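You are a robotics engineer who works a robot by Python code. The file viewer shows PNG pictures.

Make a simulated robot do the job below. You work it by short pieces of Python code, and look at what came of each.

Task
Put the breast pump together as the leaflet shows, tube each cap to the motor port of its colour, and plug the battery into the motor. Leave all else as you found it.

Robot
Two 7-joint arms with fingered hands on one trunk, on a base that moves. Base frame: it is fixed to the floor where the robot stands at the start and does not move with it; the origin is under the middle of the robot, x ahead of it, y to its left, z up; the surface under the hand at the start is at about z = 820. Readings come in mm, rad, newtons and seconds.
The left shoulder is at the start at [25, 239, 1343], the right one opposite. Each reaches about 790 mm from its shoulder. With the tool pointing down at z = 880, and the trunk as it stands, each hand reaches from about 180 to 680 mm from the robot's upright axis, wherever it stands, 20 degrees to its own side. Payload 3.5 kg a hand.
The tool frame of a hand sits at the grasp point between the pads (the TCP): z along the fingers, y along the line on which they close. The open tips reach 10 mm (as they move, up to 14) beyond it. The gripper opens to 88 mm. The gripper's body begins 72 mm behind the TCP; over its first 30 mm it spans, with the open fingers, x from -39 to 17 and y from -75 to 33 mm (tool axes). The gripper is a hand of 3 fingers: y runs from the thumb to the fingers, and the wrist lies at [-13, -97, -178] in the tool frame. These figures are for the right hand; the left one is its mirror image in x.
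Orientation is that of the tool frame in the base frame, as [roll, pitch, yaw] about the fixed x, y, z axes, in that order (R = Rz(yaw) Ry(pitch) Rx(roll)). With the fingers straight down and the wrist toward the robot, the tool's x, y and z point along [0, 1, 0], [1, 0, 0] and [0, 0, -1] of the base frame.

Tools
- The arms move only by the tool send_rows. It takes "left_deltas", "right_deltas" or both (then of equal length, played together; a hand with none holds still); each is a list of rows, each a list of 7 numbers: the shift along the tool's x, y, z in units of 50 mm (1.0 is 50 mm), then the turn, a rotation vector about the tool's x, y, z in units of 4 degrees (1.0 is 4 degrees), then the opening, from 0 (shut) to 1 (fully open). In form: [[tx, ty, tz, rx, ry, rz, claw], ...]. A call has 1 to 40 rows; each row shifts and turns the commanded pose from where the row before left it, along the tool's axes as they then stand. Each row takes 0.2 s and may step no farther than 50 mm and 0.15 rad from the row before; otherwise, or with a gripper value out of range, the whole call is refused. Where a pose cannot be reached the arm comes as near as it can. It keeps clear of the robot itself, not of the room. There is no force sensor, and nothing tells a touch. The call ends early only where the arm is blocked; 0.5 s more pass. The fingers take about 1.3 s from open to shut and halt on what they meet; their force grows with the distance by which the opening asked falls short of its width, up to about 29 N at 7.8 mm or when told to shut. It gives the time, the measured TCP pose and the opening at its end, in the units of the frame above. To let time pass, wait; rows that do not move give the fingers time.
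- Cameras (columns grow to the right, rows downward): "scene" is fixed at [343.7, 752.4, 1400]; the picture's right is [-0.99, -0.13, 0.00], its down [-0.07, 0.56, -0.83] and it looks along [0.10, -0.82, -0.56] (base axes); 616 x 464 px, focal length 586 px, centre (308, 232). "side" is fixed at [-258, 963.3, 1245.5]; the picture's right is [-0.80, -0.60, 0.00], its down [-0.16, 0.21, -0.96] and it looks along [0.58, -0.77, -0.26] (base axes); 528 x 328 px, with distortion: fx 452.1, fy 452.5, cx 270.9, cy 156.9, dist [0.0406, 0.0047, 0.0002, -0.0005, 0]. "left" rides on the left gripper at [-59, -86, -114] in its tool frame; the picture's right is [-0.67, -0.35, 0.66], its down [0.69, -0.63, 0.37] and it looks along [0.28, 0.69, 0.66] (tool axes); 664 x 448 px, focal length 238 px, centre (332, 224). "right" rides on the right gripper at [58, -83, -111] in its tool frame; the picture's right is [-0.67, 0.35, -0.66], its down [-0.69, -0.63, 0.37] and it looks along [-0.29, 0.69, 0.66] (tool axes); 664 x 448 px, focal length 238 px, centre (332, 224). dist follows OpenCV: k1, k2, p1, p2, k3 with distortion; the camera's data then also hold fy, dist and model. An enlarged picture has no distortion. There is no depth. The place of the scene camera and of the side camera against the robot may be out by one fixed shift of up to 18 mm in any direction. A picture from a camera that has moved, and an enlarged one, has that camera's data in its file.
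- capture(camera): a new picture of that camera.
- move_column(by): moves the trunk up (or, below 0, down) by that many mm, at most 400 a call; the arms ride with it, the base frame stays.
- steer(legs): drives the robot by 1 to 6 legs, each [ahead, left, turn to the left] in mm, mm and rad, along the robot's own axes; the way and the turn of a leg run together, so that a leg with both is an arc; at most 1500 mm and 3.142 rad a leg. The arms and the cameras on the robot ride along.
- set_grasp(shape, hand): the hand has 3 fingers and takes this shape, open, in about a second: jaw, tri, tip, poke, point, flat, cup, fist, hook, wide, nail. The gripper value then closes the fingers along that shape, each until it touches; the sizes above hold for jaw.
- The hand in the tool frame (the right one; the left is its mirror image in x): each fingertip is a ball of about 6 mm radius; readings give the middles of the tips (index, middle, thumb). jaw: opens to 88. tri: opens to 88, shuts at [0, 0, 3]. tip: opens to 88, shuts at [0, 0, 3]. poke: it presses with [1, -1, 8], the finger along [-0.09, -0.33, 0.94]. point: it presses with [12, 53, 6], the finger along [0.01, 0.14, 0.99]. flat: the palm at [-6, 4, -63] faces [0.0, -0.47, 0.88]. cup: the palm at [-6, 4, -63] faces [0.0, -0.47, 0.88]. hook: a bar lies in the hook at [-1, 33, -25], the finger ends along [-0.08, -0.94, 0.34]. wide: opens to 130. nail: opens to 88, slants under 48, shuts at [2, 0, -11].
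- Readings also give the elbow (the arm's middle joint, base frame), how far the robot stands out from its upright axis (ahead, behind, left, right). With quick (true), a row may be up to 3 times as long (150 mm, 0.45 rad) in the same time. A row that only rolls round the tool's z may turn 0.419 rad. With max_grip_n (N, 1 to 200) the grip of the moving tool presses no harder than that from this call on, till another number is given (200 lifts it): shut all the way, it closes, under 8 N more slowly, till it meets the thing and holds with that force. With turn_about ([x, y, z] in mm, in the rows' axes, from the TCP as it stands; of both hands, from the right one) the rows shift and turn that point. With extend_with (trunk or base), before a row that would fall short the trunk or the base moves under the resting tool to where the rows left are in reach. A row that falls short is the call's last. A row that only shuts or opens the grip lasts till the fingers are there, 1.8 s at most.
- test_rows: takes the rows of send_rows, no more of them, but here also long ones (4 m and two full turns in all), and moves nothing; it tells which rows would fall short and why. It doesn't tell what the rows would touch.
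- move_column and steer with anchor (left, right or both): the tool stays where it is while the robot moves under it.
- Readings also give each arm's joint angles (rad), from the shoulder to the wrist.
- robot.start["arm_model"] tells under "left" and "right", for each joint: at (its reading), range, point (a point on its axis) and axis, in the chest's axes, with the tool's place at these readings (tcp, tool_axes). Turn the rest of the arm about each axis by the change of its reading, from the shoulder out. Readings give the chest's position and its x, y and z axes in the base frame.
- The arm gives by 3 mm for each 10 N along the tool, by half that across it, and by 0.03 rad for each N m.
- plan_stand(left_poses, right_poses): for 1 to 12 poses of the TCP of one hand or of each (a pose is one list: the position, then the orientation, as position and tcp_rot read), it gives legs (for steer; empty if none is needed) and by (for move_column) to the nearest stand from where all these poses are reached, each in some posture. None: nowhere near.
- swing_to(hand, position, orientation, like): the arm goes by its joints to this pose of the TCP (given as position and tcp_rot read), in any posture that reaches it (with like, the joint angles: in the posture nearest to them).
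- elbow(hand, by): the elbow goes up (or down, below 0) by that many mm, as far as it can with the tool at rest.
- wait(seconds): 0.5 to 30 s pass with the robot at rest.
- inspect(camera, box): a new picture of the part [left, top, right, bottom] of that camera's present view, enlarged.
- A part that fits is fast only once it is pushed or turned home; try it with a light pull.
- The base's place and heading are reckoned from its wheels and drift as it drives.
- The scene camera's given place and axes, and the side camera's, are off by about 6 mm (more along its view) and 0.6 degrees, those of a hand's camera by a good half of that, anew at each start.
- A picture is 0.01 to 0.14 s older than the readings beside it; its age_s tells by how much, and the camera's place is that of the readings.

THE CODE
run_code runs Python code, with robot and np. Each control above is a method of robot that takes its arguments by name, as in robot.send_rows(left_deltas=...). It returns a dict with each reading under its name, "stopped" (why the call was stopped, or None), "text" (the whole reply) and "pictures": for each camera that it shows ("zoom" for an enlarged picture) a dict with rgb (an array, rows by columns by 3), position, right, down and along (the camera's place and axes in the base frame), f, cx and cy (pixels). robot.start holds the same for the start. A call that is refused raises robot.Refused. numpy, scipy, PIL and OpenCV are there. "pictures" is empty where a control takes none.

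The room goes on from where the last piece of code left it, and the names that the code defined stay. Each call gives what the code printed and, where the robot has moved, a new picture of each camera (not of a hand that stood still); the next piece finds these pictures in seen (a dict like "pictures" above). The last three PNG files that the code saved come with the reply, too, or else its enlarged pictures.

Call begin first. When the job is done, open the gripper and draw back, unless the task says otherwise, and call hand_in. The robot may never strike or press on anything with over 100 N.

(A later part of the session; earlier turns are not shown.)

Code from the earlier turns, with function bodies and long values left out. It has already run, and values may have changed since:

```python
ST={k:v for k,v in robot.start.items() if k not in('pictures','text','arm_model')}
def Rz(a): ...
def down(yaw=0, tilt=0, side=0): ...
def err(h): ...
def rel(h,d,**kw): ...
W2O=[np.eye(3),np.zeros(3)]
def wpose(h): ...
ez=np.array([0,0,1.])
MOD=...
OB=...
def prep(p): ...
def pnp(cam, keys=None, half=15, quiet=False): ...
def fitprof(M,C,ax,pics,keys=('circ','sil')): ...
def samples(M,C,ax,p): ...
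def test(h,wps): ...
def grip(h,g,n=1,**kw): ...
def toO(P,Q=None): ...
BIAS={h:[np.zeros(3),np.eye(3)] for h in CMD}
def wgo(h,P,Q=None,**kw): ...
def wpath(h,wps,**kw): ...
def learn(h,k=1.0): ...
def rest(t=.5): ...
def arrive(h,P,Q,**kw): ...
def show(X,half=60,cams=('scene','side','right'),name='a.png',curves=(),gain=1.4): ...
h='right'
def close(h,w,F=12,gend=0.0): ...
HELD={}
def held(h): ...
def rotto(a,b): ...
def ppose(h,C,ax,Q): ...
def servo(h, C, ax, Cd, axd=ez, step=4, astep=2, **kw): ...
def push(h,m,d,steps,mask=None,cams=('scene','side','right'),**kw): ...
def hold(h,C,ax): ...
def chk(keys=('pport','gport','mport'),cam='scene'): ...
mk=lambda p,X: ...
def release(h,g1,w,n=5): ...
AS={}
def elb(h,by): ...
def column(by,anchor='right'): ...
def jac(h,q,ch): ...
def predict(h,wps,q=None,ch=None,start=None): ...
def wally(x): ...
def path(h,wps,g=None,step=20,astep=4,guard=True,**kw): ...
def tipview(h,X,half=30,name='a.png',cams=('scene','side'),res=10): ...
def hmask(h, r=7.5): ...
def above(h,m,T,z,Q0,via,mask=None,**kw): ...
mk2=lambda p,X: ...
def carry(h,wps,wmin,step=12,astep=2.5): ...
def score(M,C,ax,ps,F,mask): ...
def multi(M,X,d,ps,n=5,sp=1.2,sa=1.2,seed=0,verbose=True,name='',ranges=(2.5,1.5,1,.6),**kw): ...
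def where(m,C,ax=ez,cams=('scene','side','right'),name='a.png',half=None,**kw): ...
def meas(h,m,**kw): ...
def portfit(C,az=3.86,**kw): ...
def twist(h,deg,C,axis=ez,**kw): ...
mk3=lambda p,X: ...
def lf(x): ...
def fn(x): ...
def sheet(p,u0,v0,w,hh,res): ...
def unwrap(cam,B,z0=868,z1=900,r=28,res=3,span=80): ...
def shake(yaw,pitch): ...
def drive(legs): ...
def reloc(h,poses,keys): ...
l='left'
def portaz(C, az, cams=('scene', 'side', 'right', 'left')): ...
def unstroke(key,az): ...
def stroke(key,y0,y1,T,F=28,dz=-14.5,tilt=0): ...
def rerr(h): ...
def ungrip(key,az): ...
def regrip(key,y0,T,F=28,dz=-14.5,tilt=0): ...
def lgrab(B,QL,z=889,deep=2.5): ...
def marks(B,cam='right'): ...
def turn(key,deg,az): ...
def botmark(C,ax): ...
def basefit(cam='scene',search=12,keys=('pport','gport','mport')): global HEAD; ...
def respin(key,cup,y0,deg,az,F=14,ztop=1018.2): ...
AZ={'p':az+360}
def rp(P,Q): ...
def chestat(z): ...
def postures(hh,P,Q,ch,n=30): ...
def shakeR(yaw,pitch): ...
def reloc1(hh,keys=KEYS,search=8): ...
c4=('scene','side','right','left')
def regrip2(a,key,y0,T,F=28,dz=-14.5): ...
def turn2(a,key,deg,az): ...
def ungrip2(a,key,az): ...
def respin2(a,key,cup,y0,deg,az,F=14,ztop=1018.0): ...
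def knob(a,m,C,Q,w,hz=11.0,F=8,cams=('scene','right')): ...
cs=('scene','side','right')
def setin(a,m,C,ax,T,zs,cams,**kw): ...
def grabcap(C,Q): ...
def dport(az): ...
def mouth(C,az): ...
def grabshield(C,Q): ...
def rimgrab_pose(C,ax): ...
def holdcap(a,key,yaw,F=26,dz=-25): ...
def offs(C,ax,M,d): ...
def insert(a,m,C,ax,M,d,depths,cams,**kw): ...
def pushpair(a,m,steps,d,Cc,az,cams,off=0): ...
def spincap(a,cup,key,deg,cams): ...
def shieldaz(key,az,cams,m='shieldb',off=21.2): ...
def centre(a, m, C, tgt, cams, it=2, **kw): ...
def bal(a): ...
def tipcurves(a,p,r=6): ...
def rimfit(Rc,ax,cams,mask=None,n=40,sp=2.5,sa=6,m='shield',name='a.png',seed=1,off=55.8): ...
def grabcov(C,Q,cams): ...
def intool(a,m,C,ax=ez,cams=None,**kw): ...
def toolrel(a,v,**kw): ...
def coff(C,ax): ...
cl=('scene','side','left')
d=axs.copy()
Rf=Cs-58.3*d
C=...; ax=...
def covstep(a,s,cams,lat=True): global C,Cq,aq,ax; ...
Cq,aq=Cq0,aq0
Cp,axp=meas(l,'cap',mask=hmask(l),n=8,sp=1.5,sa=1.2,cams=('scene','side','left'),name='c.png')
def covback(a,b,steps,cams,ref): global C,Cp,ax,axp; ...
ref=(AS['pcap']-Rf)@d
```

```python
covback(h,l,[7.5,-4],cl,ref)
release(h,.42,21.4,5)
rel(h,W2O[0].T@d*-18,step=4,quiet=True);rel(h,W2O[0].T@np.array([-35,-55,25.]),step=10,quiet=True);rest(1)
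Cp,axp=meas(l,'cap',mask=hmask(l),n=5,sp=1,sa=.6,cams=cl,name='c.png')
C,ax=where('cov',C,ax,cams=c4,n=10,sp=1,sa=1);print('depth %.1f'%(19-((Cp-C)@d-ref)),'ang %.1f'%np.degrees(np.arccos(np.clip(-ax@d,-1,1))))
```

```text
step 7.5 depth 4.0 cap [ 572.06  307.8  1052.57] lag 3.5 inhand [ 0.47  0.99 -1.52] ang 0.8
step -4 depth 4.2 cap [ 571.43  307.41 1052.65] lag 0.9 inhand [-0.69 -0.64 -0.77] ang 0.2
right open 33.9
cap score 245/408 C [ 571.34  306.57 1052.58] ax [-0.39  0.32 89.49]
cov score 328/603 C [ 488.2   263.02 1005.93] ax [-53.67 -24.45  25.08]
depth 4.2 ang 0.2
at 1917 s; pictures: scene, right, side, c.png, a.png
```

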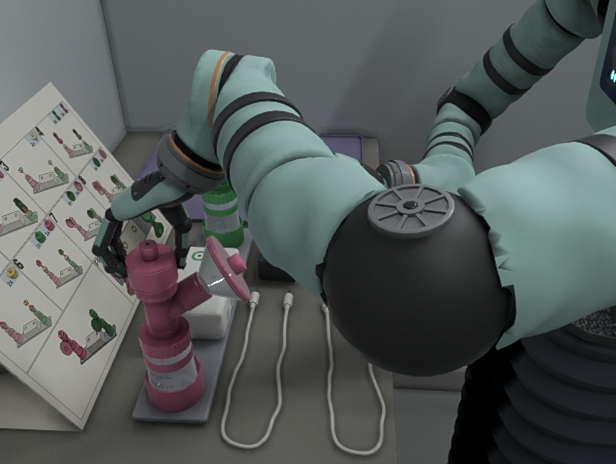

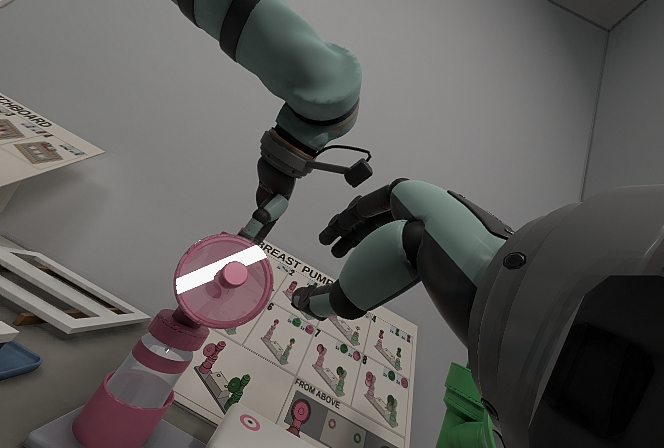

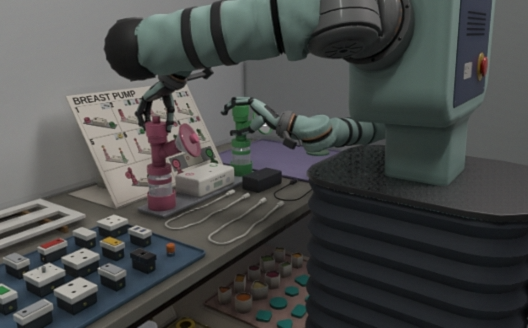

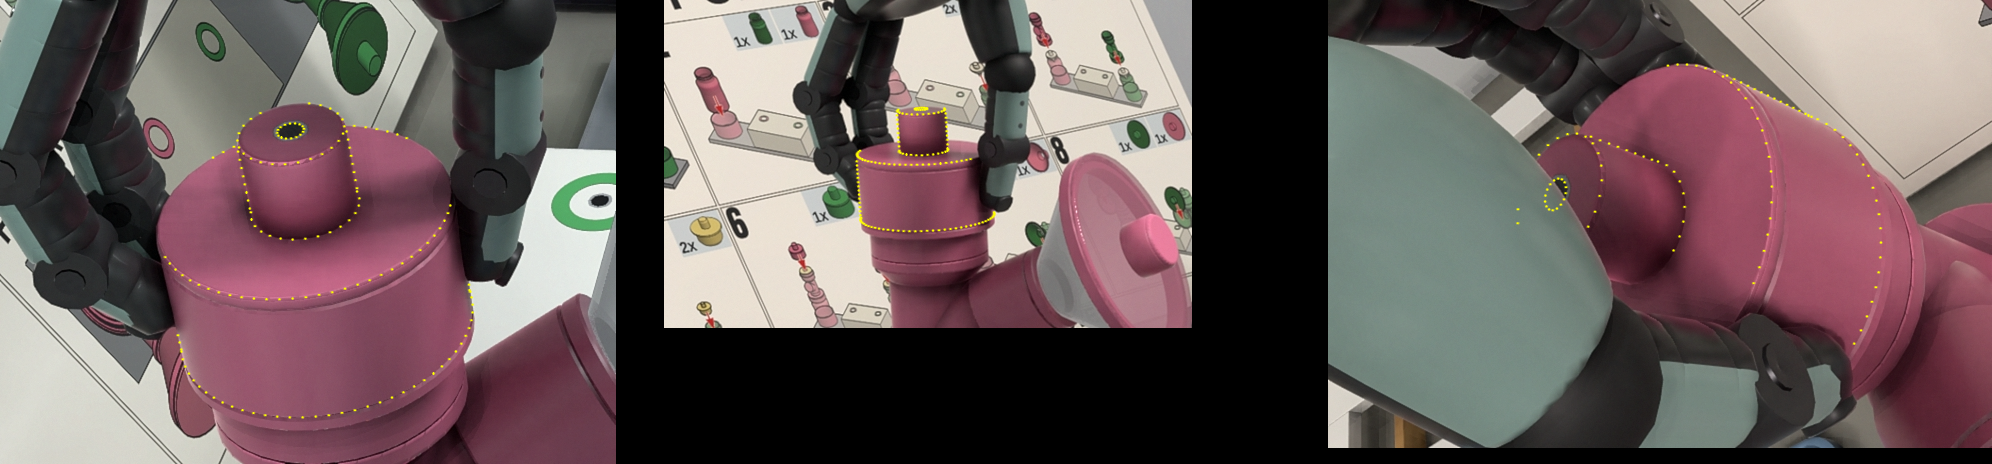

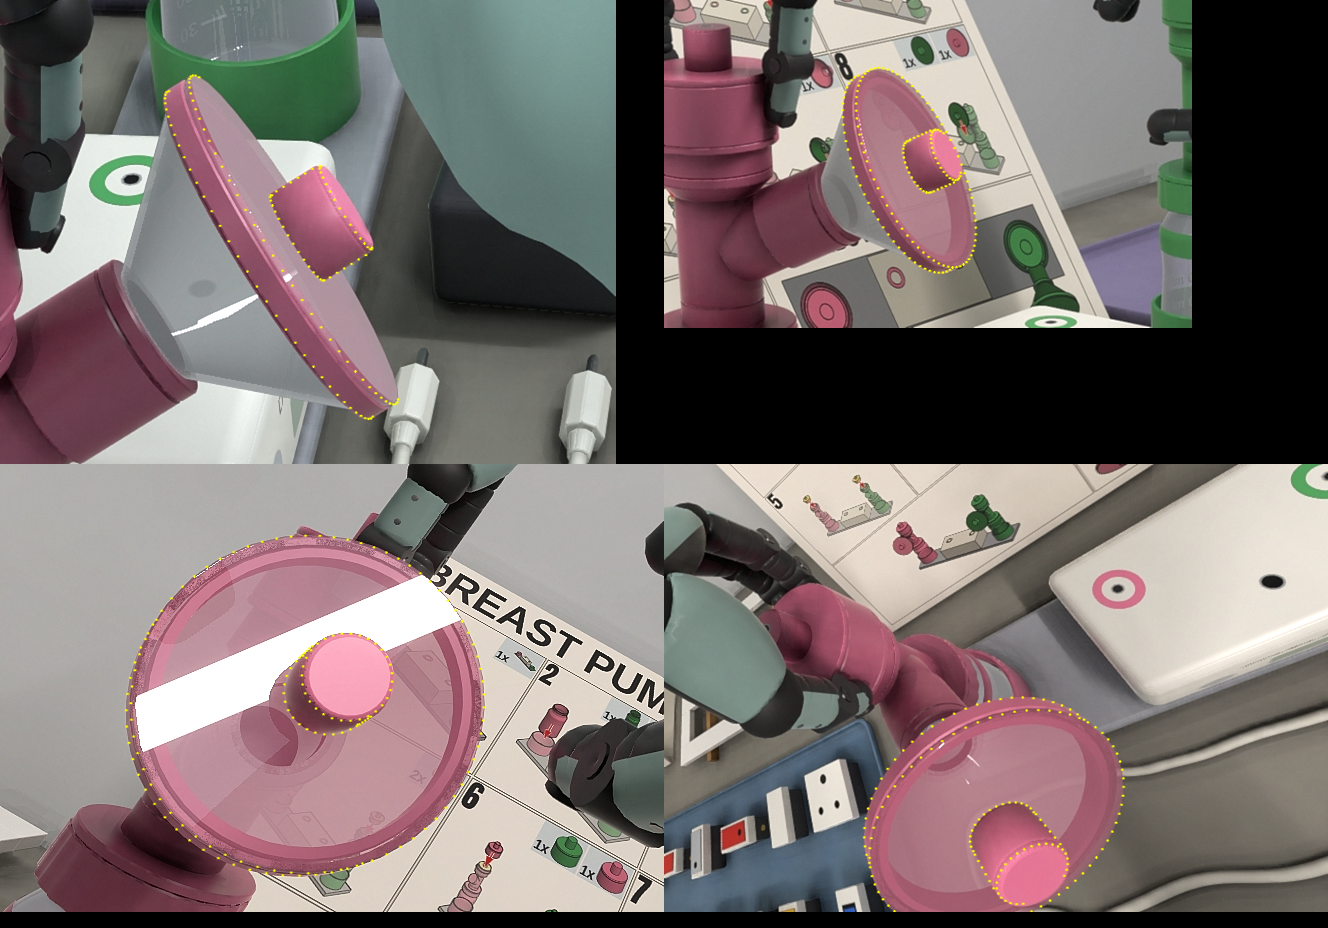

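```python
axp=spincap(l,'pcup','pcap',3.8-28.1,cl)
def covaz(key,az,cams):
    Cc=AS[key]-[0,0,34.2];d=dport(az);C,ax=where('cov',mouth(Cc,az)-52*d,-d,cams=cams,n=16,sp=2,sa=2,ranges=(4,2.5,1.5,1,.6))
    v=Cc-C;a=np.degrees(np.arctan2(v[1],v[0]));print('cover az %.1f'%a,'(seated: along -52)');offs(C,-ax,mouth(Cc,a),dport(a));return a
AZ['p']=covaz('pcap',3.8,c4)
```

```text
cap score 247/408 C [ 571.34  306.56 1052.57] ax [-0.39  0.35 89.48]
cap score 224/398 C [ 571.35  305.14 1052.59] ax [-0.38 -0.03 89.62]
left open 61.7
cap score 392/584 C [ 572.24  305.84 1052.25] ax [-0.3  -0.14 89.67]
cov score 352/656 C [ 478.51  299.6  1005.96] ax [-64.59  -3.48  25.14]
cover az 3.8 (seated: along -52)
  along -51.9 lateral [0.13 0.01 0.29] angle 0.1
at 1928 s; pictures: scene, left, side, b.png, a.png
```

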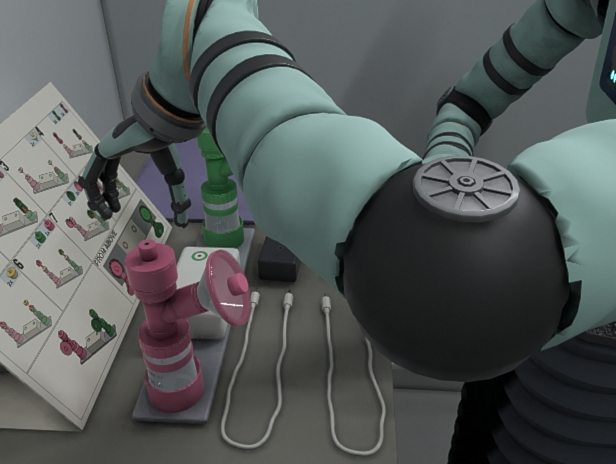

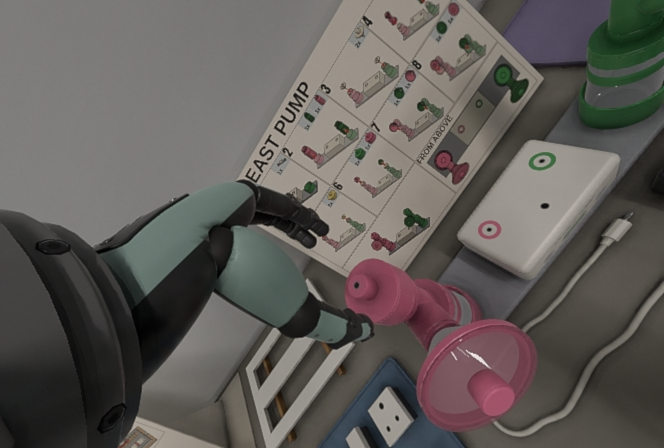

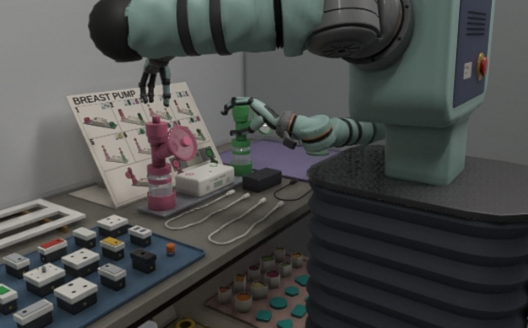

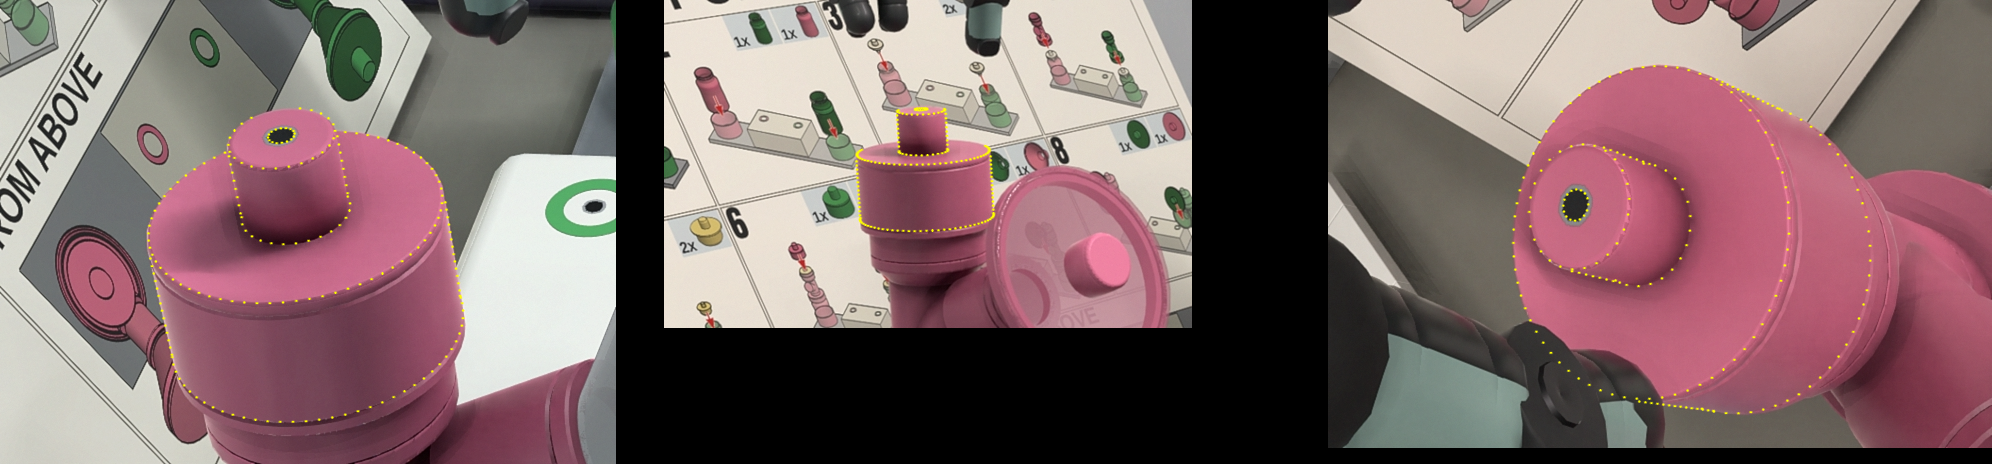

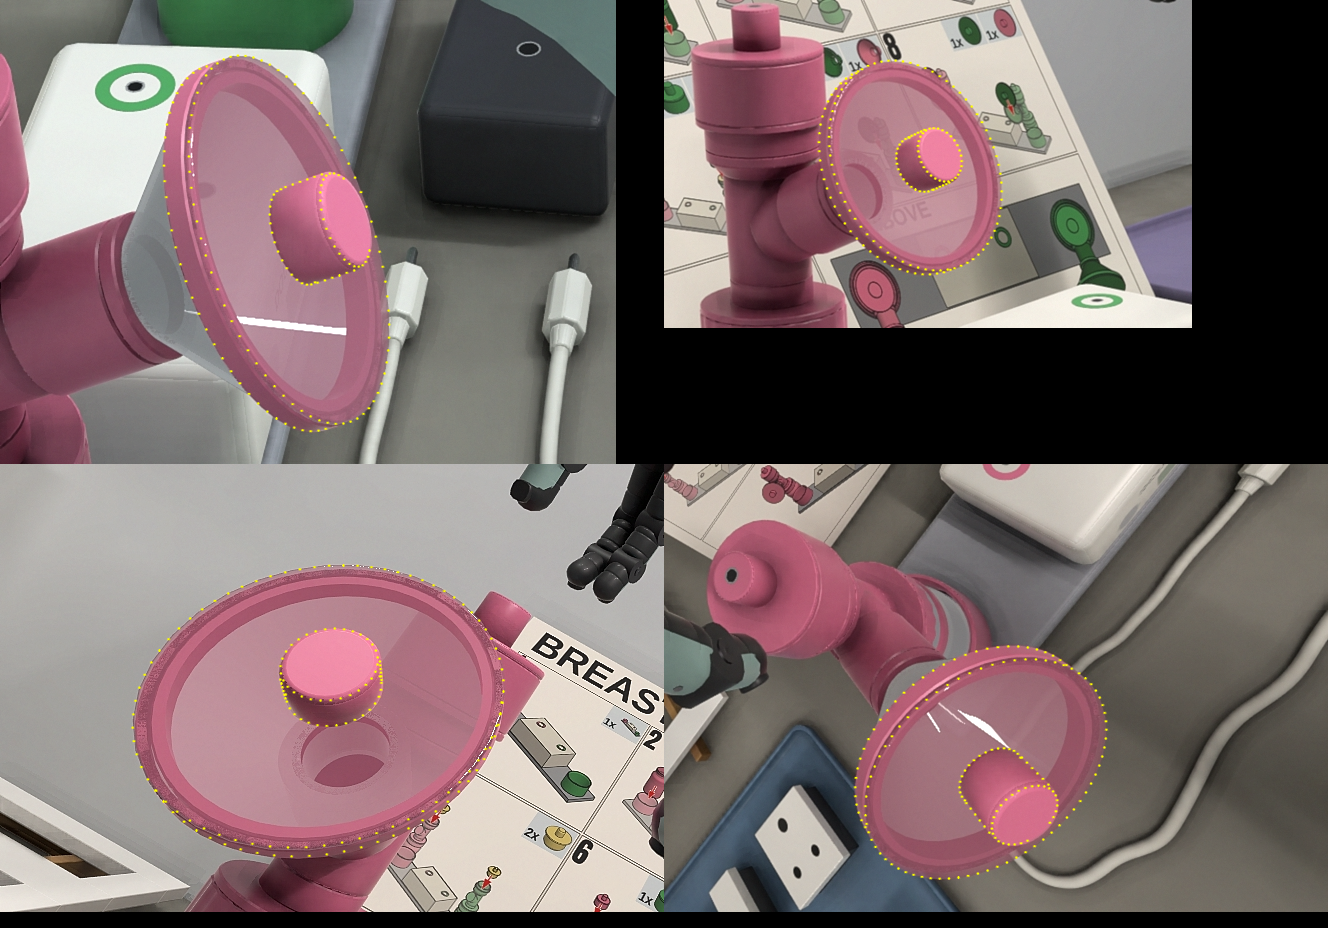

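```python
wr=[(np.array([440,170,1065.]),shakeR(28,38)@Rz(-80)),(np.array([465,70,1105.]),down(28,20)),(np.array([480,-100,1110.]),down(10,5)),(np.array([505,-240,1060.]),down(-15,0)),(np.array([548,-370,910.]),down(-28,0))]
t=test(h,[toO(P,Q) for P,Q in wr]+[toO(np.array([552,-381,840.]),down(-28,0))]);print(t)
Cg=AS['gcap']
for yaw,tilt,side in((-20,0,0),(-35,0,0),(-20,0,25),(-20,0,-25),(-35,10,20),(-35,10,-20),(-10,0,-35)):
    Q=down(yaw,tilt,side);P=Cg+[0,0,-25];print(yaw,tilt,side,'wrist',(P+Q@[13,-97,-178]).round(),test(l,[toO(np.array([570,150,1125.]),down(yaw/2,0,0)),toO(P-Q[:,2]*60,Q),toO(P,Q)])[:150])
```

```text
every row is in reach
-20 0 0 wrist [ 507.   30. 1205.] left hand would fall short: row 10 (row 10: the arm would meet the robot's body; short by 12.0 mm and 0.0 rad; the last pose is in reach with the trun
-35 0 0 wrist [ 521.   51. 1205.] every row is in reach
-20 0 25 wrist [ 481.  -42. 1194.] left hand would fall short: row 8, 9 (row 8: the arm would meet the robot's body; short by 14.0 mm and 0.035 rad; no clear posture reaches the last po
-20 0 -25 wrist [ 532.  100. 1183.] every row is in reach
-35 10 20 wrist [ 463.   17. 1179.] every row is in reach
-35 10 -20 wrist [ 534.  116. 1171.] every row is in reach
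-10 0 -35 wrist [ 517.  113. 1166.] every row is in reach
at 1928 s; pictures: scene, side
```

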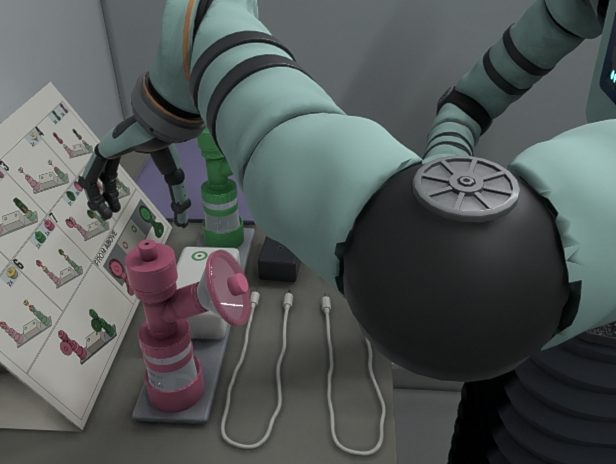

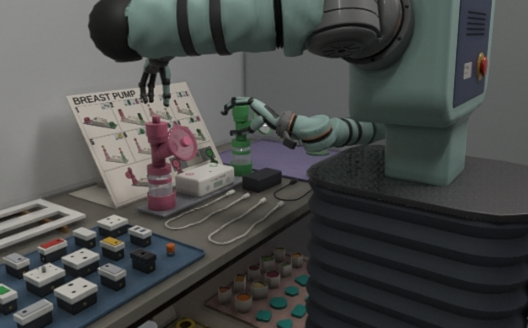

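```python
wpath(h,wr,step=16,astep=3.5,g=.38);rest();print(ST['right_elbow'])
Qc=down(-25,0,-18);Pc=AS['gcap']+[0,0,-25]
wl=[(np.array([570,280,1120.]),down(-10,0)),(np.array([575,140,1125.]),down(-20,0,-10)),(Pc-Qc[:,2]*70,Qc)]
t=test(l,[toO(P,Q) for P,Q in wl]+[toO(Pc,Qc)]);print(t)
if t.startswith('every'): wpath(l,wl,step=14,astep=3,g=.76);rest()
C,ax=where('cov',np.array([552,-380.5,842.4]),tilt=False,fixz=True,cams=cs,n=16,sp=2.5,mask=hmask(h),ranges=(4,2.5,1.5,1,.6))
```

```text
right at [ 549.  -370.8  910.9] err [-0.98 -0.88  0.74] [ 0.06  0.09 -0.13] w 34.8 elb [181.0, -344.0, 1180.2]
[181.0, -344.0, 1180.2]
every row is in reach
left at [ 605.     4.3 1096.7] err [2.21 0.07 2.92] [-0.21  0.16  0.16] w 63.9 elb [345.9, 317.1, 1238.8]
cov score 159/444 C [ 552.62 -387.61  842.41] ax [ 0.  0. 90.]
at 1946 s; pictures: scene, right, left, side, a.png
```

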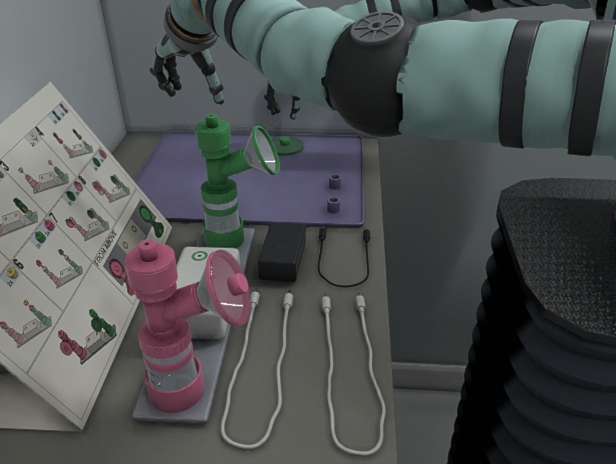

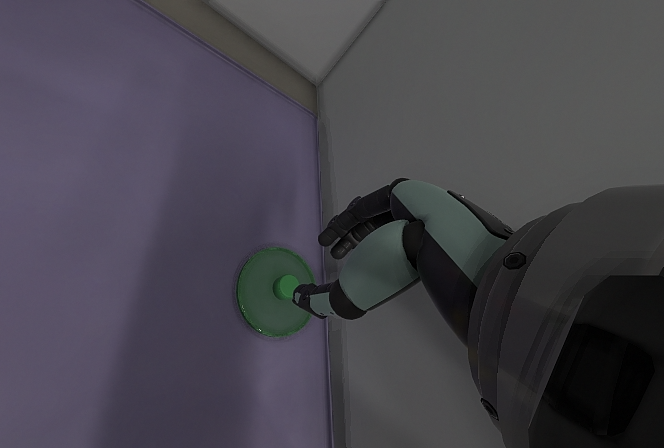

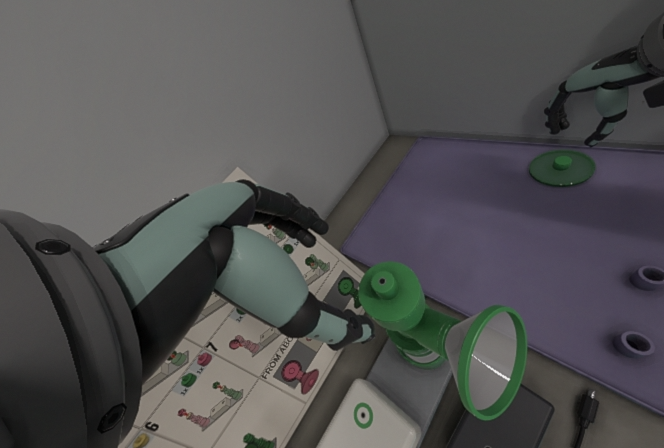

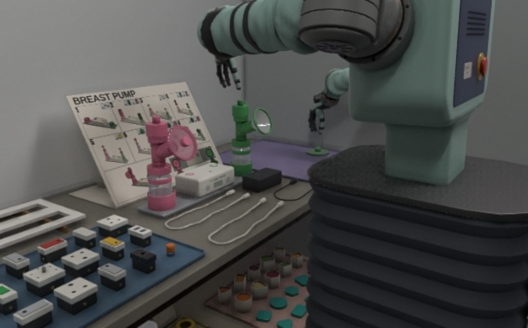

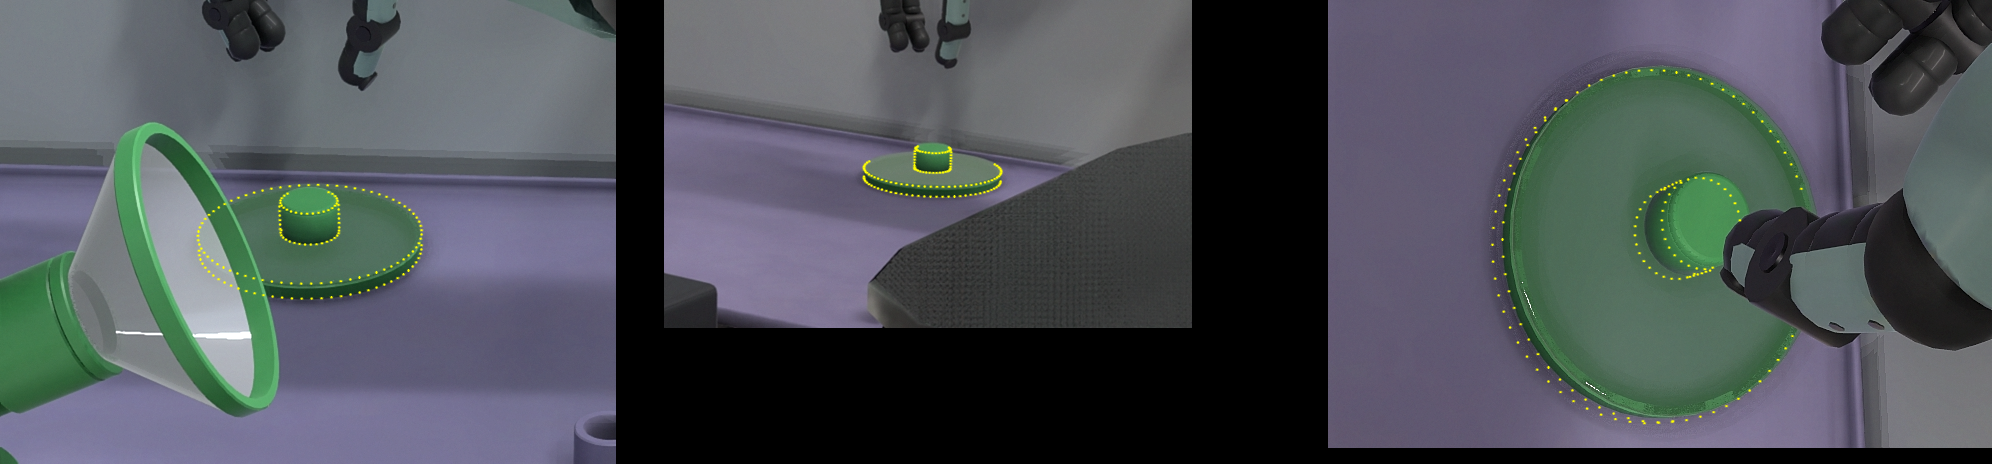

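```python
Cp,axp=where('cap',AS['gcap'],cams=cl,n=8,sp=1.5,sa=1,name='c.png');AS['gcap']=Cp
Pg=Cp-[0,0,28]-Qc@np.array([1.5,1,3])
arrive(l,Pg-Qc[:,2]*40,Qc,step=8,g=.78)
C1,_=intool(l,'cap',Cp,tilt=False,n=8,sp=1.5,name='c.png');print('left cam says',C1-Cp)
wgo(l,Pg+(C1-Cp)*[.6,.6,0],Qc,step=5,quiet=True);rest();close(l,50,26);rest();hold(l,Cp,ez)
Cp,axp=meas(l,'cap',mask=hmask(l),n=8,sp=1.5,sa=1.2,cams=cl,name='c.png')
servo(l,Cp,axp,np.r_[OB['gcup'][:2],1051.3])
Q=down(-28,0);C=np.array([552.6,-387.6,842.4]);Pg=np.r_[C[:2],841.3]+Q[:,0]*0.8-Q[:,1]*1.0
arrive(h,Pg+[0,0,20],Q,step=8,g=.38)
C1,_=intool(h,'cov',C,tilt=False,n=20,sp=2,ranges=(3,2,1.2,.6))
```

```text
cap score 362/575 C [ 593.08  -14.83 1052.45] ax [-0.24  0.03 89.76]
left arrived [ 597.01   -3.62 1065.1 ] off [-0.18  0.03 -0.71] [-0.05 -0.25 -0.07] elb [337.0, 308.3, 1222.0]
cap score 123/167 C [ 591.7   -14.4  1053.07] ax [ 0.  0. 90.]
in tool [-7.72 -0.3  15.14] [-0.31  0.   -0.95]
left cam says [-1.38  0.43  0.63]
left closed 38.8 [[-4.7, 27.5, 3.3], [9.7, 29.0, 2.8], [0.2, -26.6, 3.9]]
cap score 219/374 C [ 595.43  -14.5  1052.7 ] ax [ 0.3  -0.26 89.61]
right arrived [ 551.97 -386.87  862.2 ] off [-0.12 -0.45  0.9 ] [0.14 0.03 0.39] elb [196.8, -328.2, 1150.2]
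cov score 87/126 C [ 551.44 -388.22  842.48] ax [ 0.  0. 90.]
in tool [-1.48  0.19 19.72] [ 0. -0. -1.]
at 1959 s; pictures: scene, right, left, side, c.png, a.png
```

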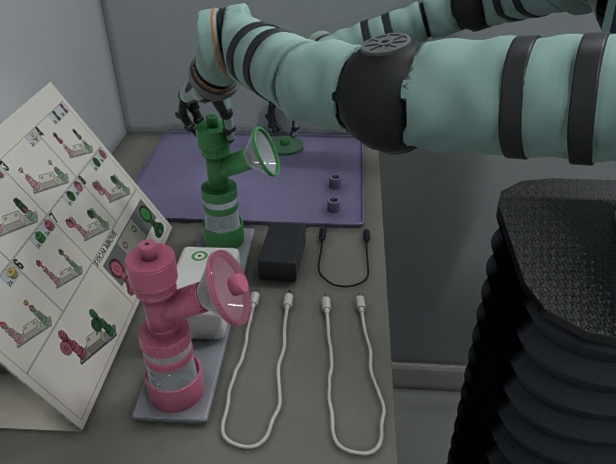

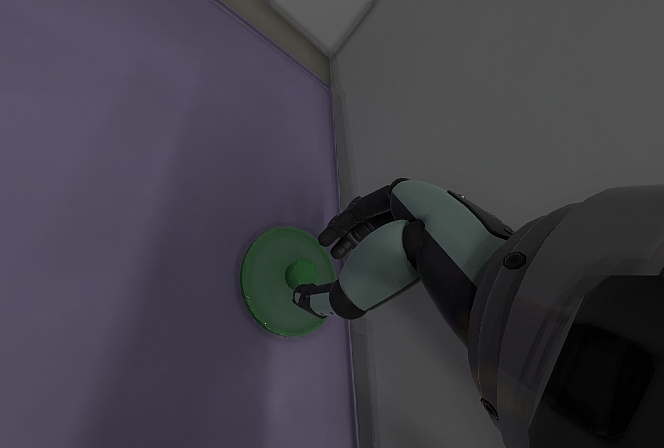

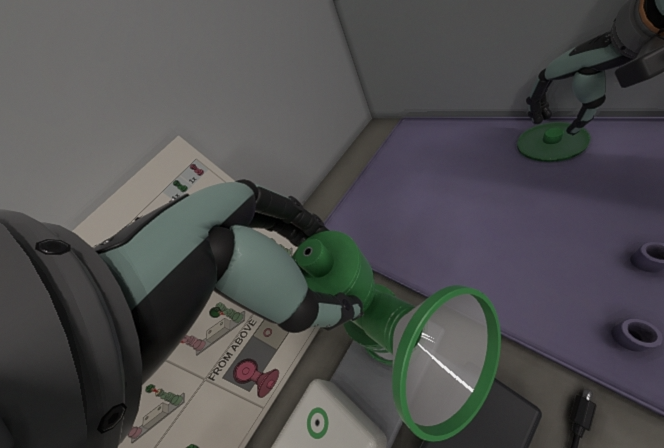

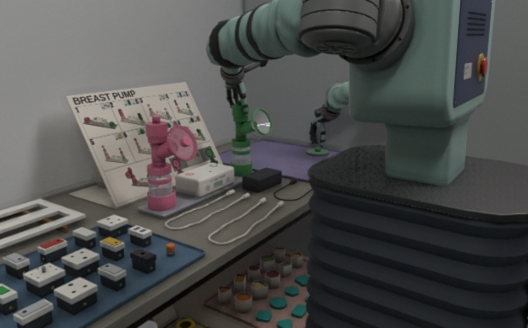

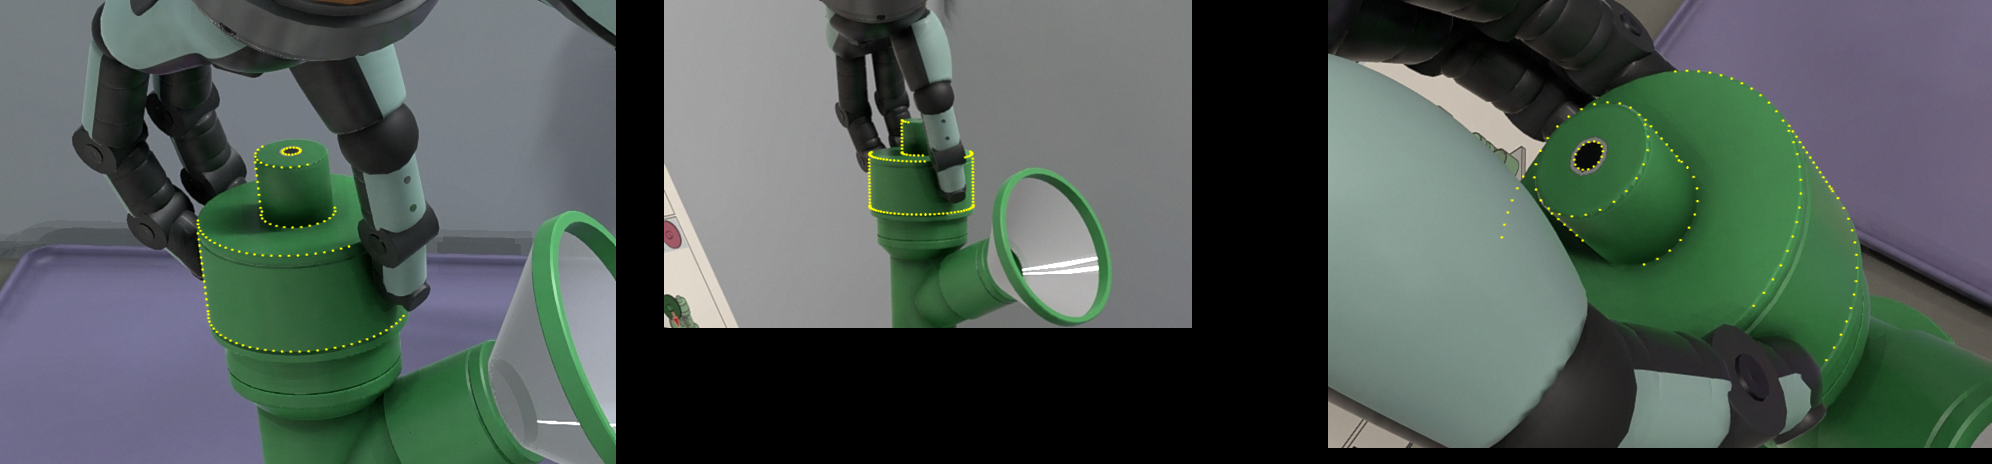

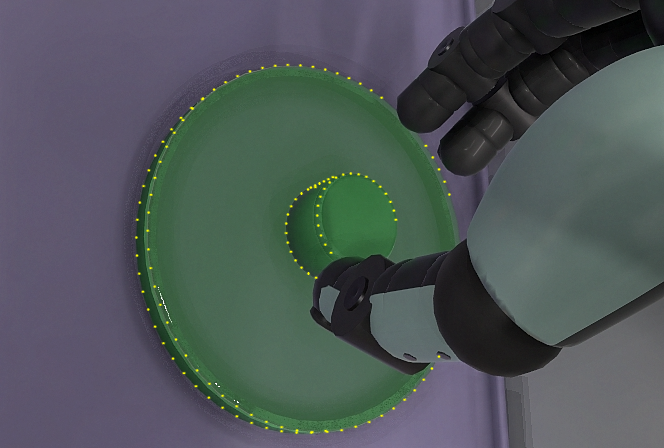

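```python
toolrel(h,[-.4,-1.0,20.8],step=4)
C1,_=intool(h,'cov',C1,tilt=False,n=16,sp=1.5)
p,R=wpose(h);t=R.T@(C1-p)
if abs(t[0]+1)>.7 or abs(t[1]-1.3)>1.3:
    toolrel(h,[t[0]+1,t[1]-1.3,0],step=2);C1,_=intool(h,'cov',C1,tilt=False,n=16,sp=1.5);p,R=wpose(h);t=R.T@(C1-p)
if abs(t[0]+1)<1.2 and abs(t[1]-1.3)<2 and -3.5<t[2]<1:
    close(h,21.4,12);rest();hold(h,C1,ez)
    rel(h,[0,0,8],step=2.5,quiet=True);grip(h,0,1,max_grip_n=15);rest(1);print(ST['right_width'],ST['right_fingertips'])
    C,ax=meas(h,'cov',mask=hmask(h),cams=('side','right'),n=12,sp=1.5,sa=1.5,name='b.png');print(HELD[h])
```

```text
cov score 80/120 C [ 552.72 -387.68  843.01] ax [ 0.  0. 90.]
in tool [ 0.33  3.26 -2.01] [-0.  0. -1.]
cov score 79/119 C [ 552.12 -387.42  841.82] ax [ 0.  0. 90.]
in tool [0.53 0.9  0.18] [-0.  0. -1.]
at 1963 s; pictures: scene, right, side, a.png
```

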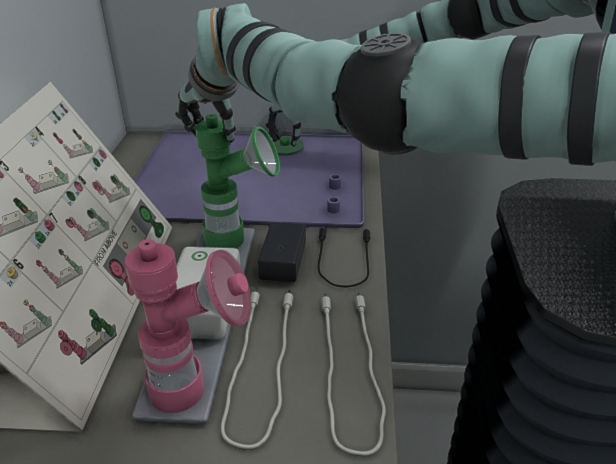

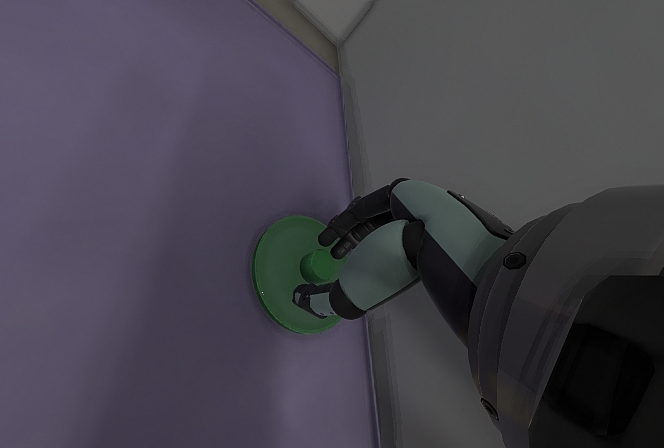

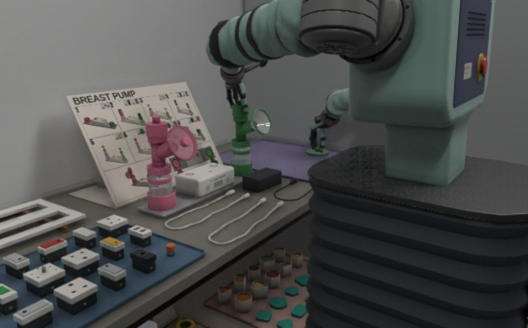

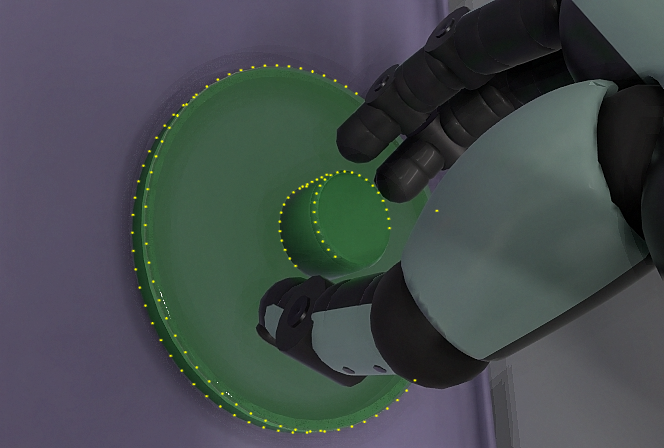

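```python
for i in range(3):
    r=robot.capture(camera='right');p=r['pictures']['right'];print({k:np.round(v,3) for k,v in p.items() if k in('position','along','age_s')},r.get('right_position'),r.get('right_tcp_rot'),ST['right_position'],ST['right_tcp_rot'])
```

```text
{'position': array([ 505.2, -297. ,  950.5]), 'along': array([ 0.48, -0.58, -0.66]), 'age_s': np.float64(0.03)} None None [552.1, -387.7, 842.0] [3.141, 0.004, 1.09]
{'position': array([ 505.2, -297. ,  950.5]), 'along': array([ 0.48, -0.58, -0.66]), 'age_s': np.float64(0.03)} None None [552.1, -387.7, 842.0] [3.141, 0.004, 1.09]
{'position': array([ 505.2, -297. ,  950.5]), 'along': array([ 0.48, -0.58, -0.66]), 'age_s': np.float64(0.03)} None None [552.1, -387.7, 842.0] [3.141, 0.004, 1.09]
at 1963 s; pictures: none, as the robot has not moved
```

```python
toolrel(h,[1.2,0,1.0],step=2)
C1,_=intool(h,'cov',C1,tilt=False,n=16,sp=1.5);p,R=wpose(h);t=R.T@(C1-p)
if abs(t[0]+.9)<1.4 and abs(t[1]-1.3)<2.2 and -3.5<t[2]<1:
    close(h,21.4,12);rest();hold(h,C1,ez)
    rel(h,[0,0,8],step=2.5,quiet=True);grip(h,0,1,max_grip_n=15);rest(1);print(ST['right_width'],ST['right_fingertips'])
    C,ax=meas(h,'cov',mask=hmask(h),cams=('side','right'),n=12,sp=1.5,sa=1.5,name='b.png');print(HELD[h])
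```

```text
cov score 80/120 C [ 552.64 -386.55  842.33] ax [ 0.  0. 90.]
in tool [-0.84  0.06 -0.13] [-0.  0. -1.]
right closed 17.3 [[4.5, 13.1, 3.0], [-8.9, 15.4, 1.8], [0.9, -13.3, 1.8]]
right width 16.8 [[4.5, 13.1, 3.0], [-9.2, 13.6, 2.9], [1.3, -12.2, 2.0]]
15.7 [[4.5, 13.1, 3.0], [-9.0, 15.3, 2.7], [1.3, -12.2, 2.0]]
cov score 117/209 C [ 553.94 -388.15  850.07] ax [ 0.11  0.61 89.38]
(array([-2.32,  2.86, -0.96]), array([ 0.01, -0.  , -1.  ]))
at 1970 s; pictures: scene, right, side, a.png, b.png
```

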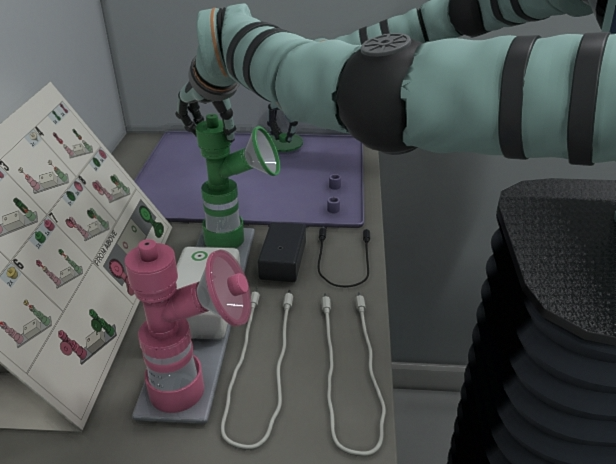

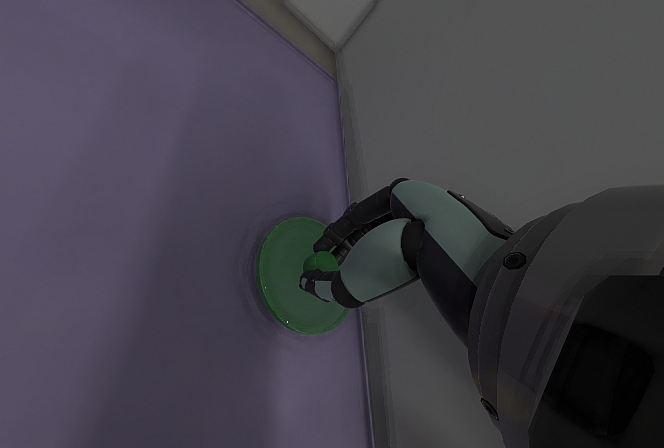

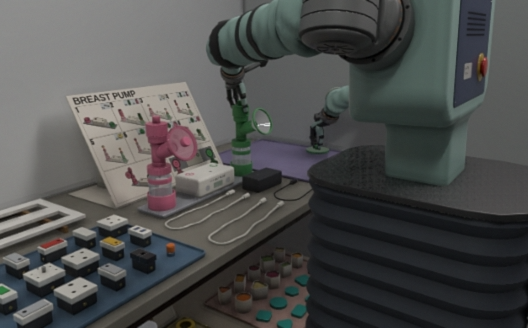

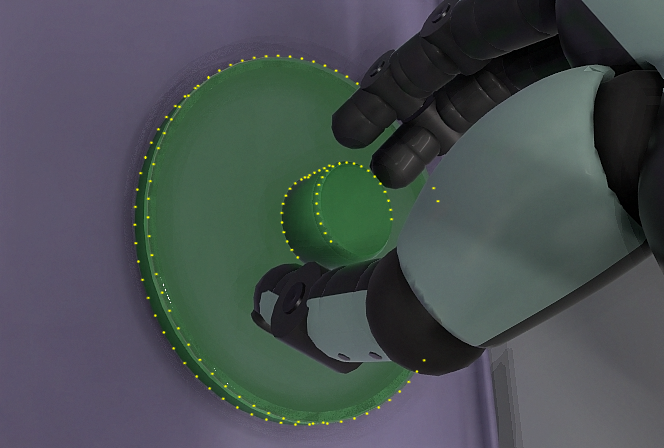

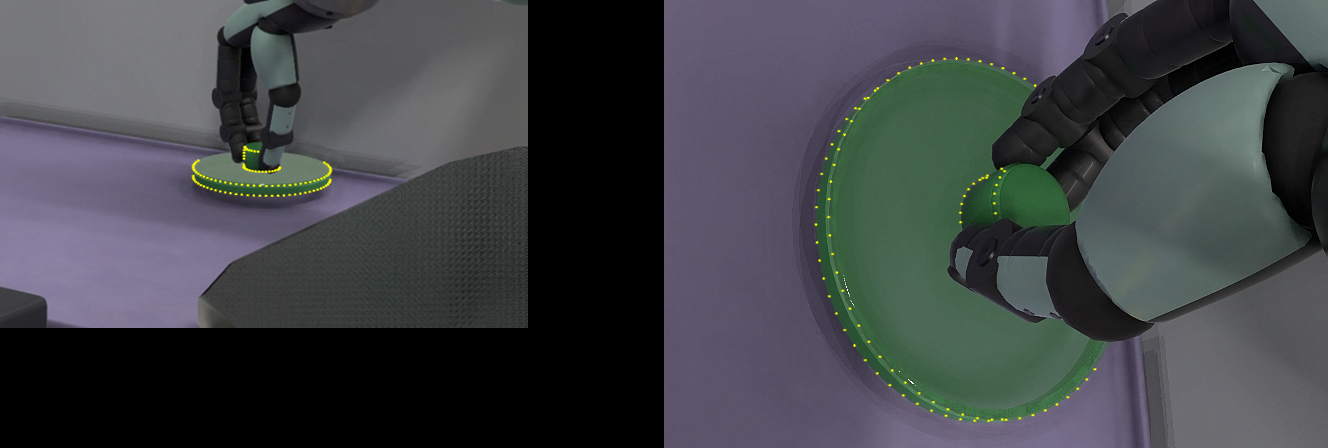

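```python
rest(3);C,ax=meas(h,'cov',mask=hmask(h),cams=('side','right'),n=12,sp=1.5,sa=1.5,name='b.png');print(HELD[h],ST['right_fingertips'])
Cp,axp=meas(l,'cap',mask=hmask(l),n=8,sp=1.5,sa=1.2,cams=cl,name='c.png');AS['gcap']=Cp
az,Cs,axs=shieldaz('gcap',3.5,cl);d=axs.copy();Rf=Cs-58.3*d
Qi=shakeR(az,25)@Rz(-80)
wr=[(np.array([548,-378,900.]),down(-28,0)),(np.array([510,-270,1000.]),down(-15,10)),(np.array([460,-160,1015.]),down(-5,45)),(np.array([425,-70,1025.]),Qi),(Rf-85*d,Qi)]
print(test(h,[toO(P,Q) for P,Q in wr]+[toO(Rf-10*d,Qi)]))
for q,e,w in predict(h,[toO(P,Q) for P,Q in wr])[::6]: print(q.round(2),e.round(),w.round())
```

```text
cov score 112/203 C [ 553.75 -388.22  850.41] ax [ 0.06 -1.33 88.67]
(array([-2.47,  2.73, -1.3 ]), array([-0.02,  0.01, -1.  ])) [[5.9, 12.9, 2.9], [-9.0, 15.3, 2.7], [-0.1, -12.9, 2.1]]
cap score 220/376 C [ 592.31  -14.21 1052.39] ax [ 0.03 -0.1  89.9 ]
shieldb score 288/472 C [564.75 -15.04 974.82] ax [ 64.73   0.6  -25.26]
shield az 1.0
  along 21.5 lateral [ 0.01 -0.33  0.01] angle 0.4
every row is in reach
[ 0.52  1.15 -0.73  1.13  1.07 -0.8   1.01] [ 195. -327. 1146.] [ 461. -349. 1039.]
[ 0.45  1.34 -0.67  1.49  1.05 -0.92  1.22] [ 166. -354. 1187.] [ 437. -317. 1100.]
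[ 0.36  1.48 -0.6   1.84  0.94 -0.98  1.41] [ 141. -368. 1222.] [ 398. -266. 1144.]
[ 0.14  1.48 -0.46  2.14  0.46 -1.02  1.76] [ 111. -373. 1213.] [ 335. -213. 1132.]
[-0.07  1.25 -0.43  2.3  -0.18 -1.1   1.93] [  73. -360. 1143.] [ 274. -164. 1082.]
[-0.13  0.93 -0.58  2.32 -0.78 -1.17  2.09] [  44. -310. 1058.] [ 233.  -95. 1029.]
[-0.01  0.67 -0.74  2.28 -0.93 -1.25  2.01] [  67. -250. 1003.] [ 233.  -16. 1023.]
at 1974 s; pictures: scene, side, b.png, c.png, a.png
```

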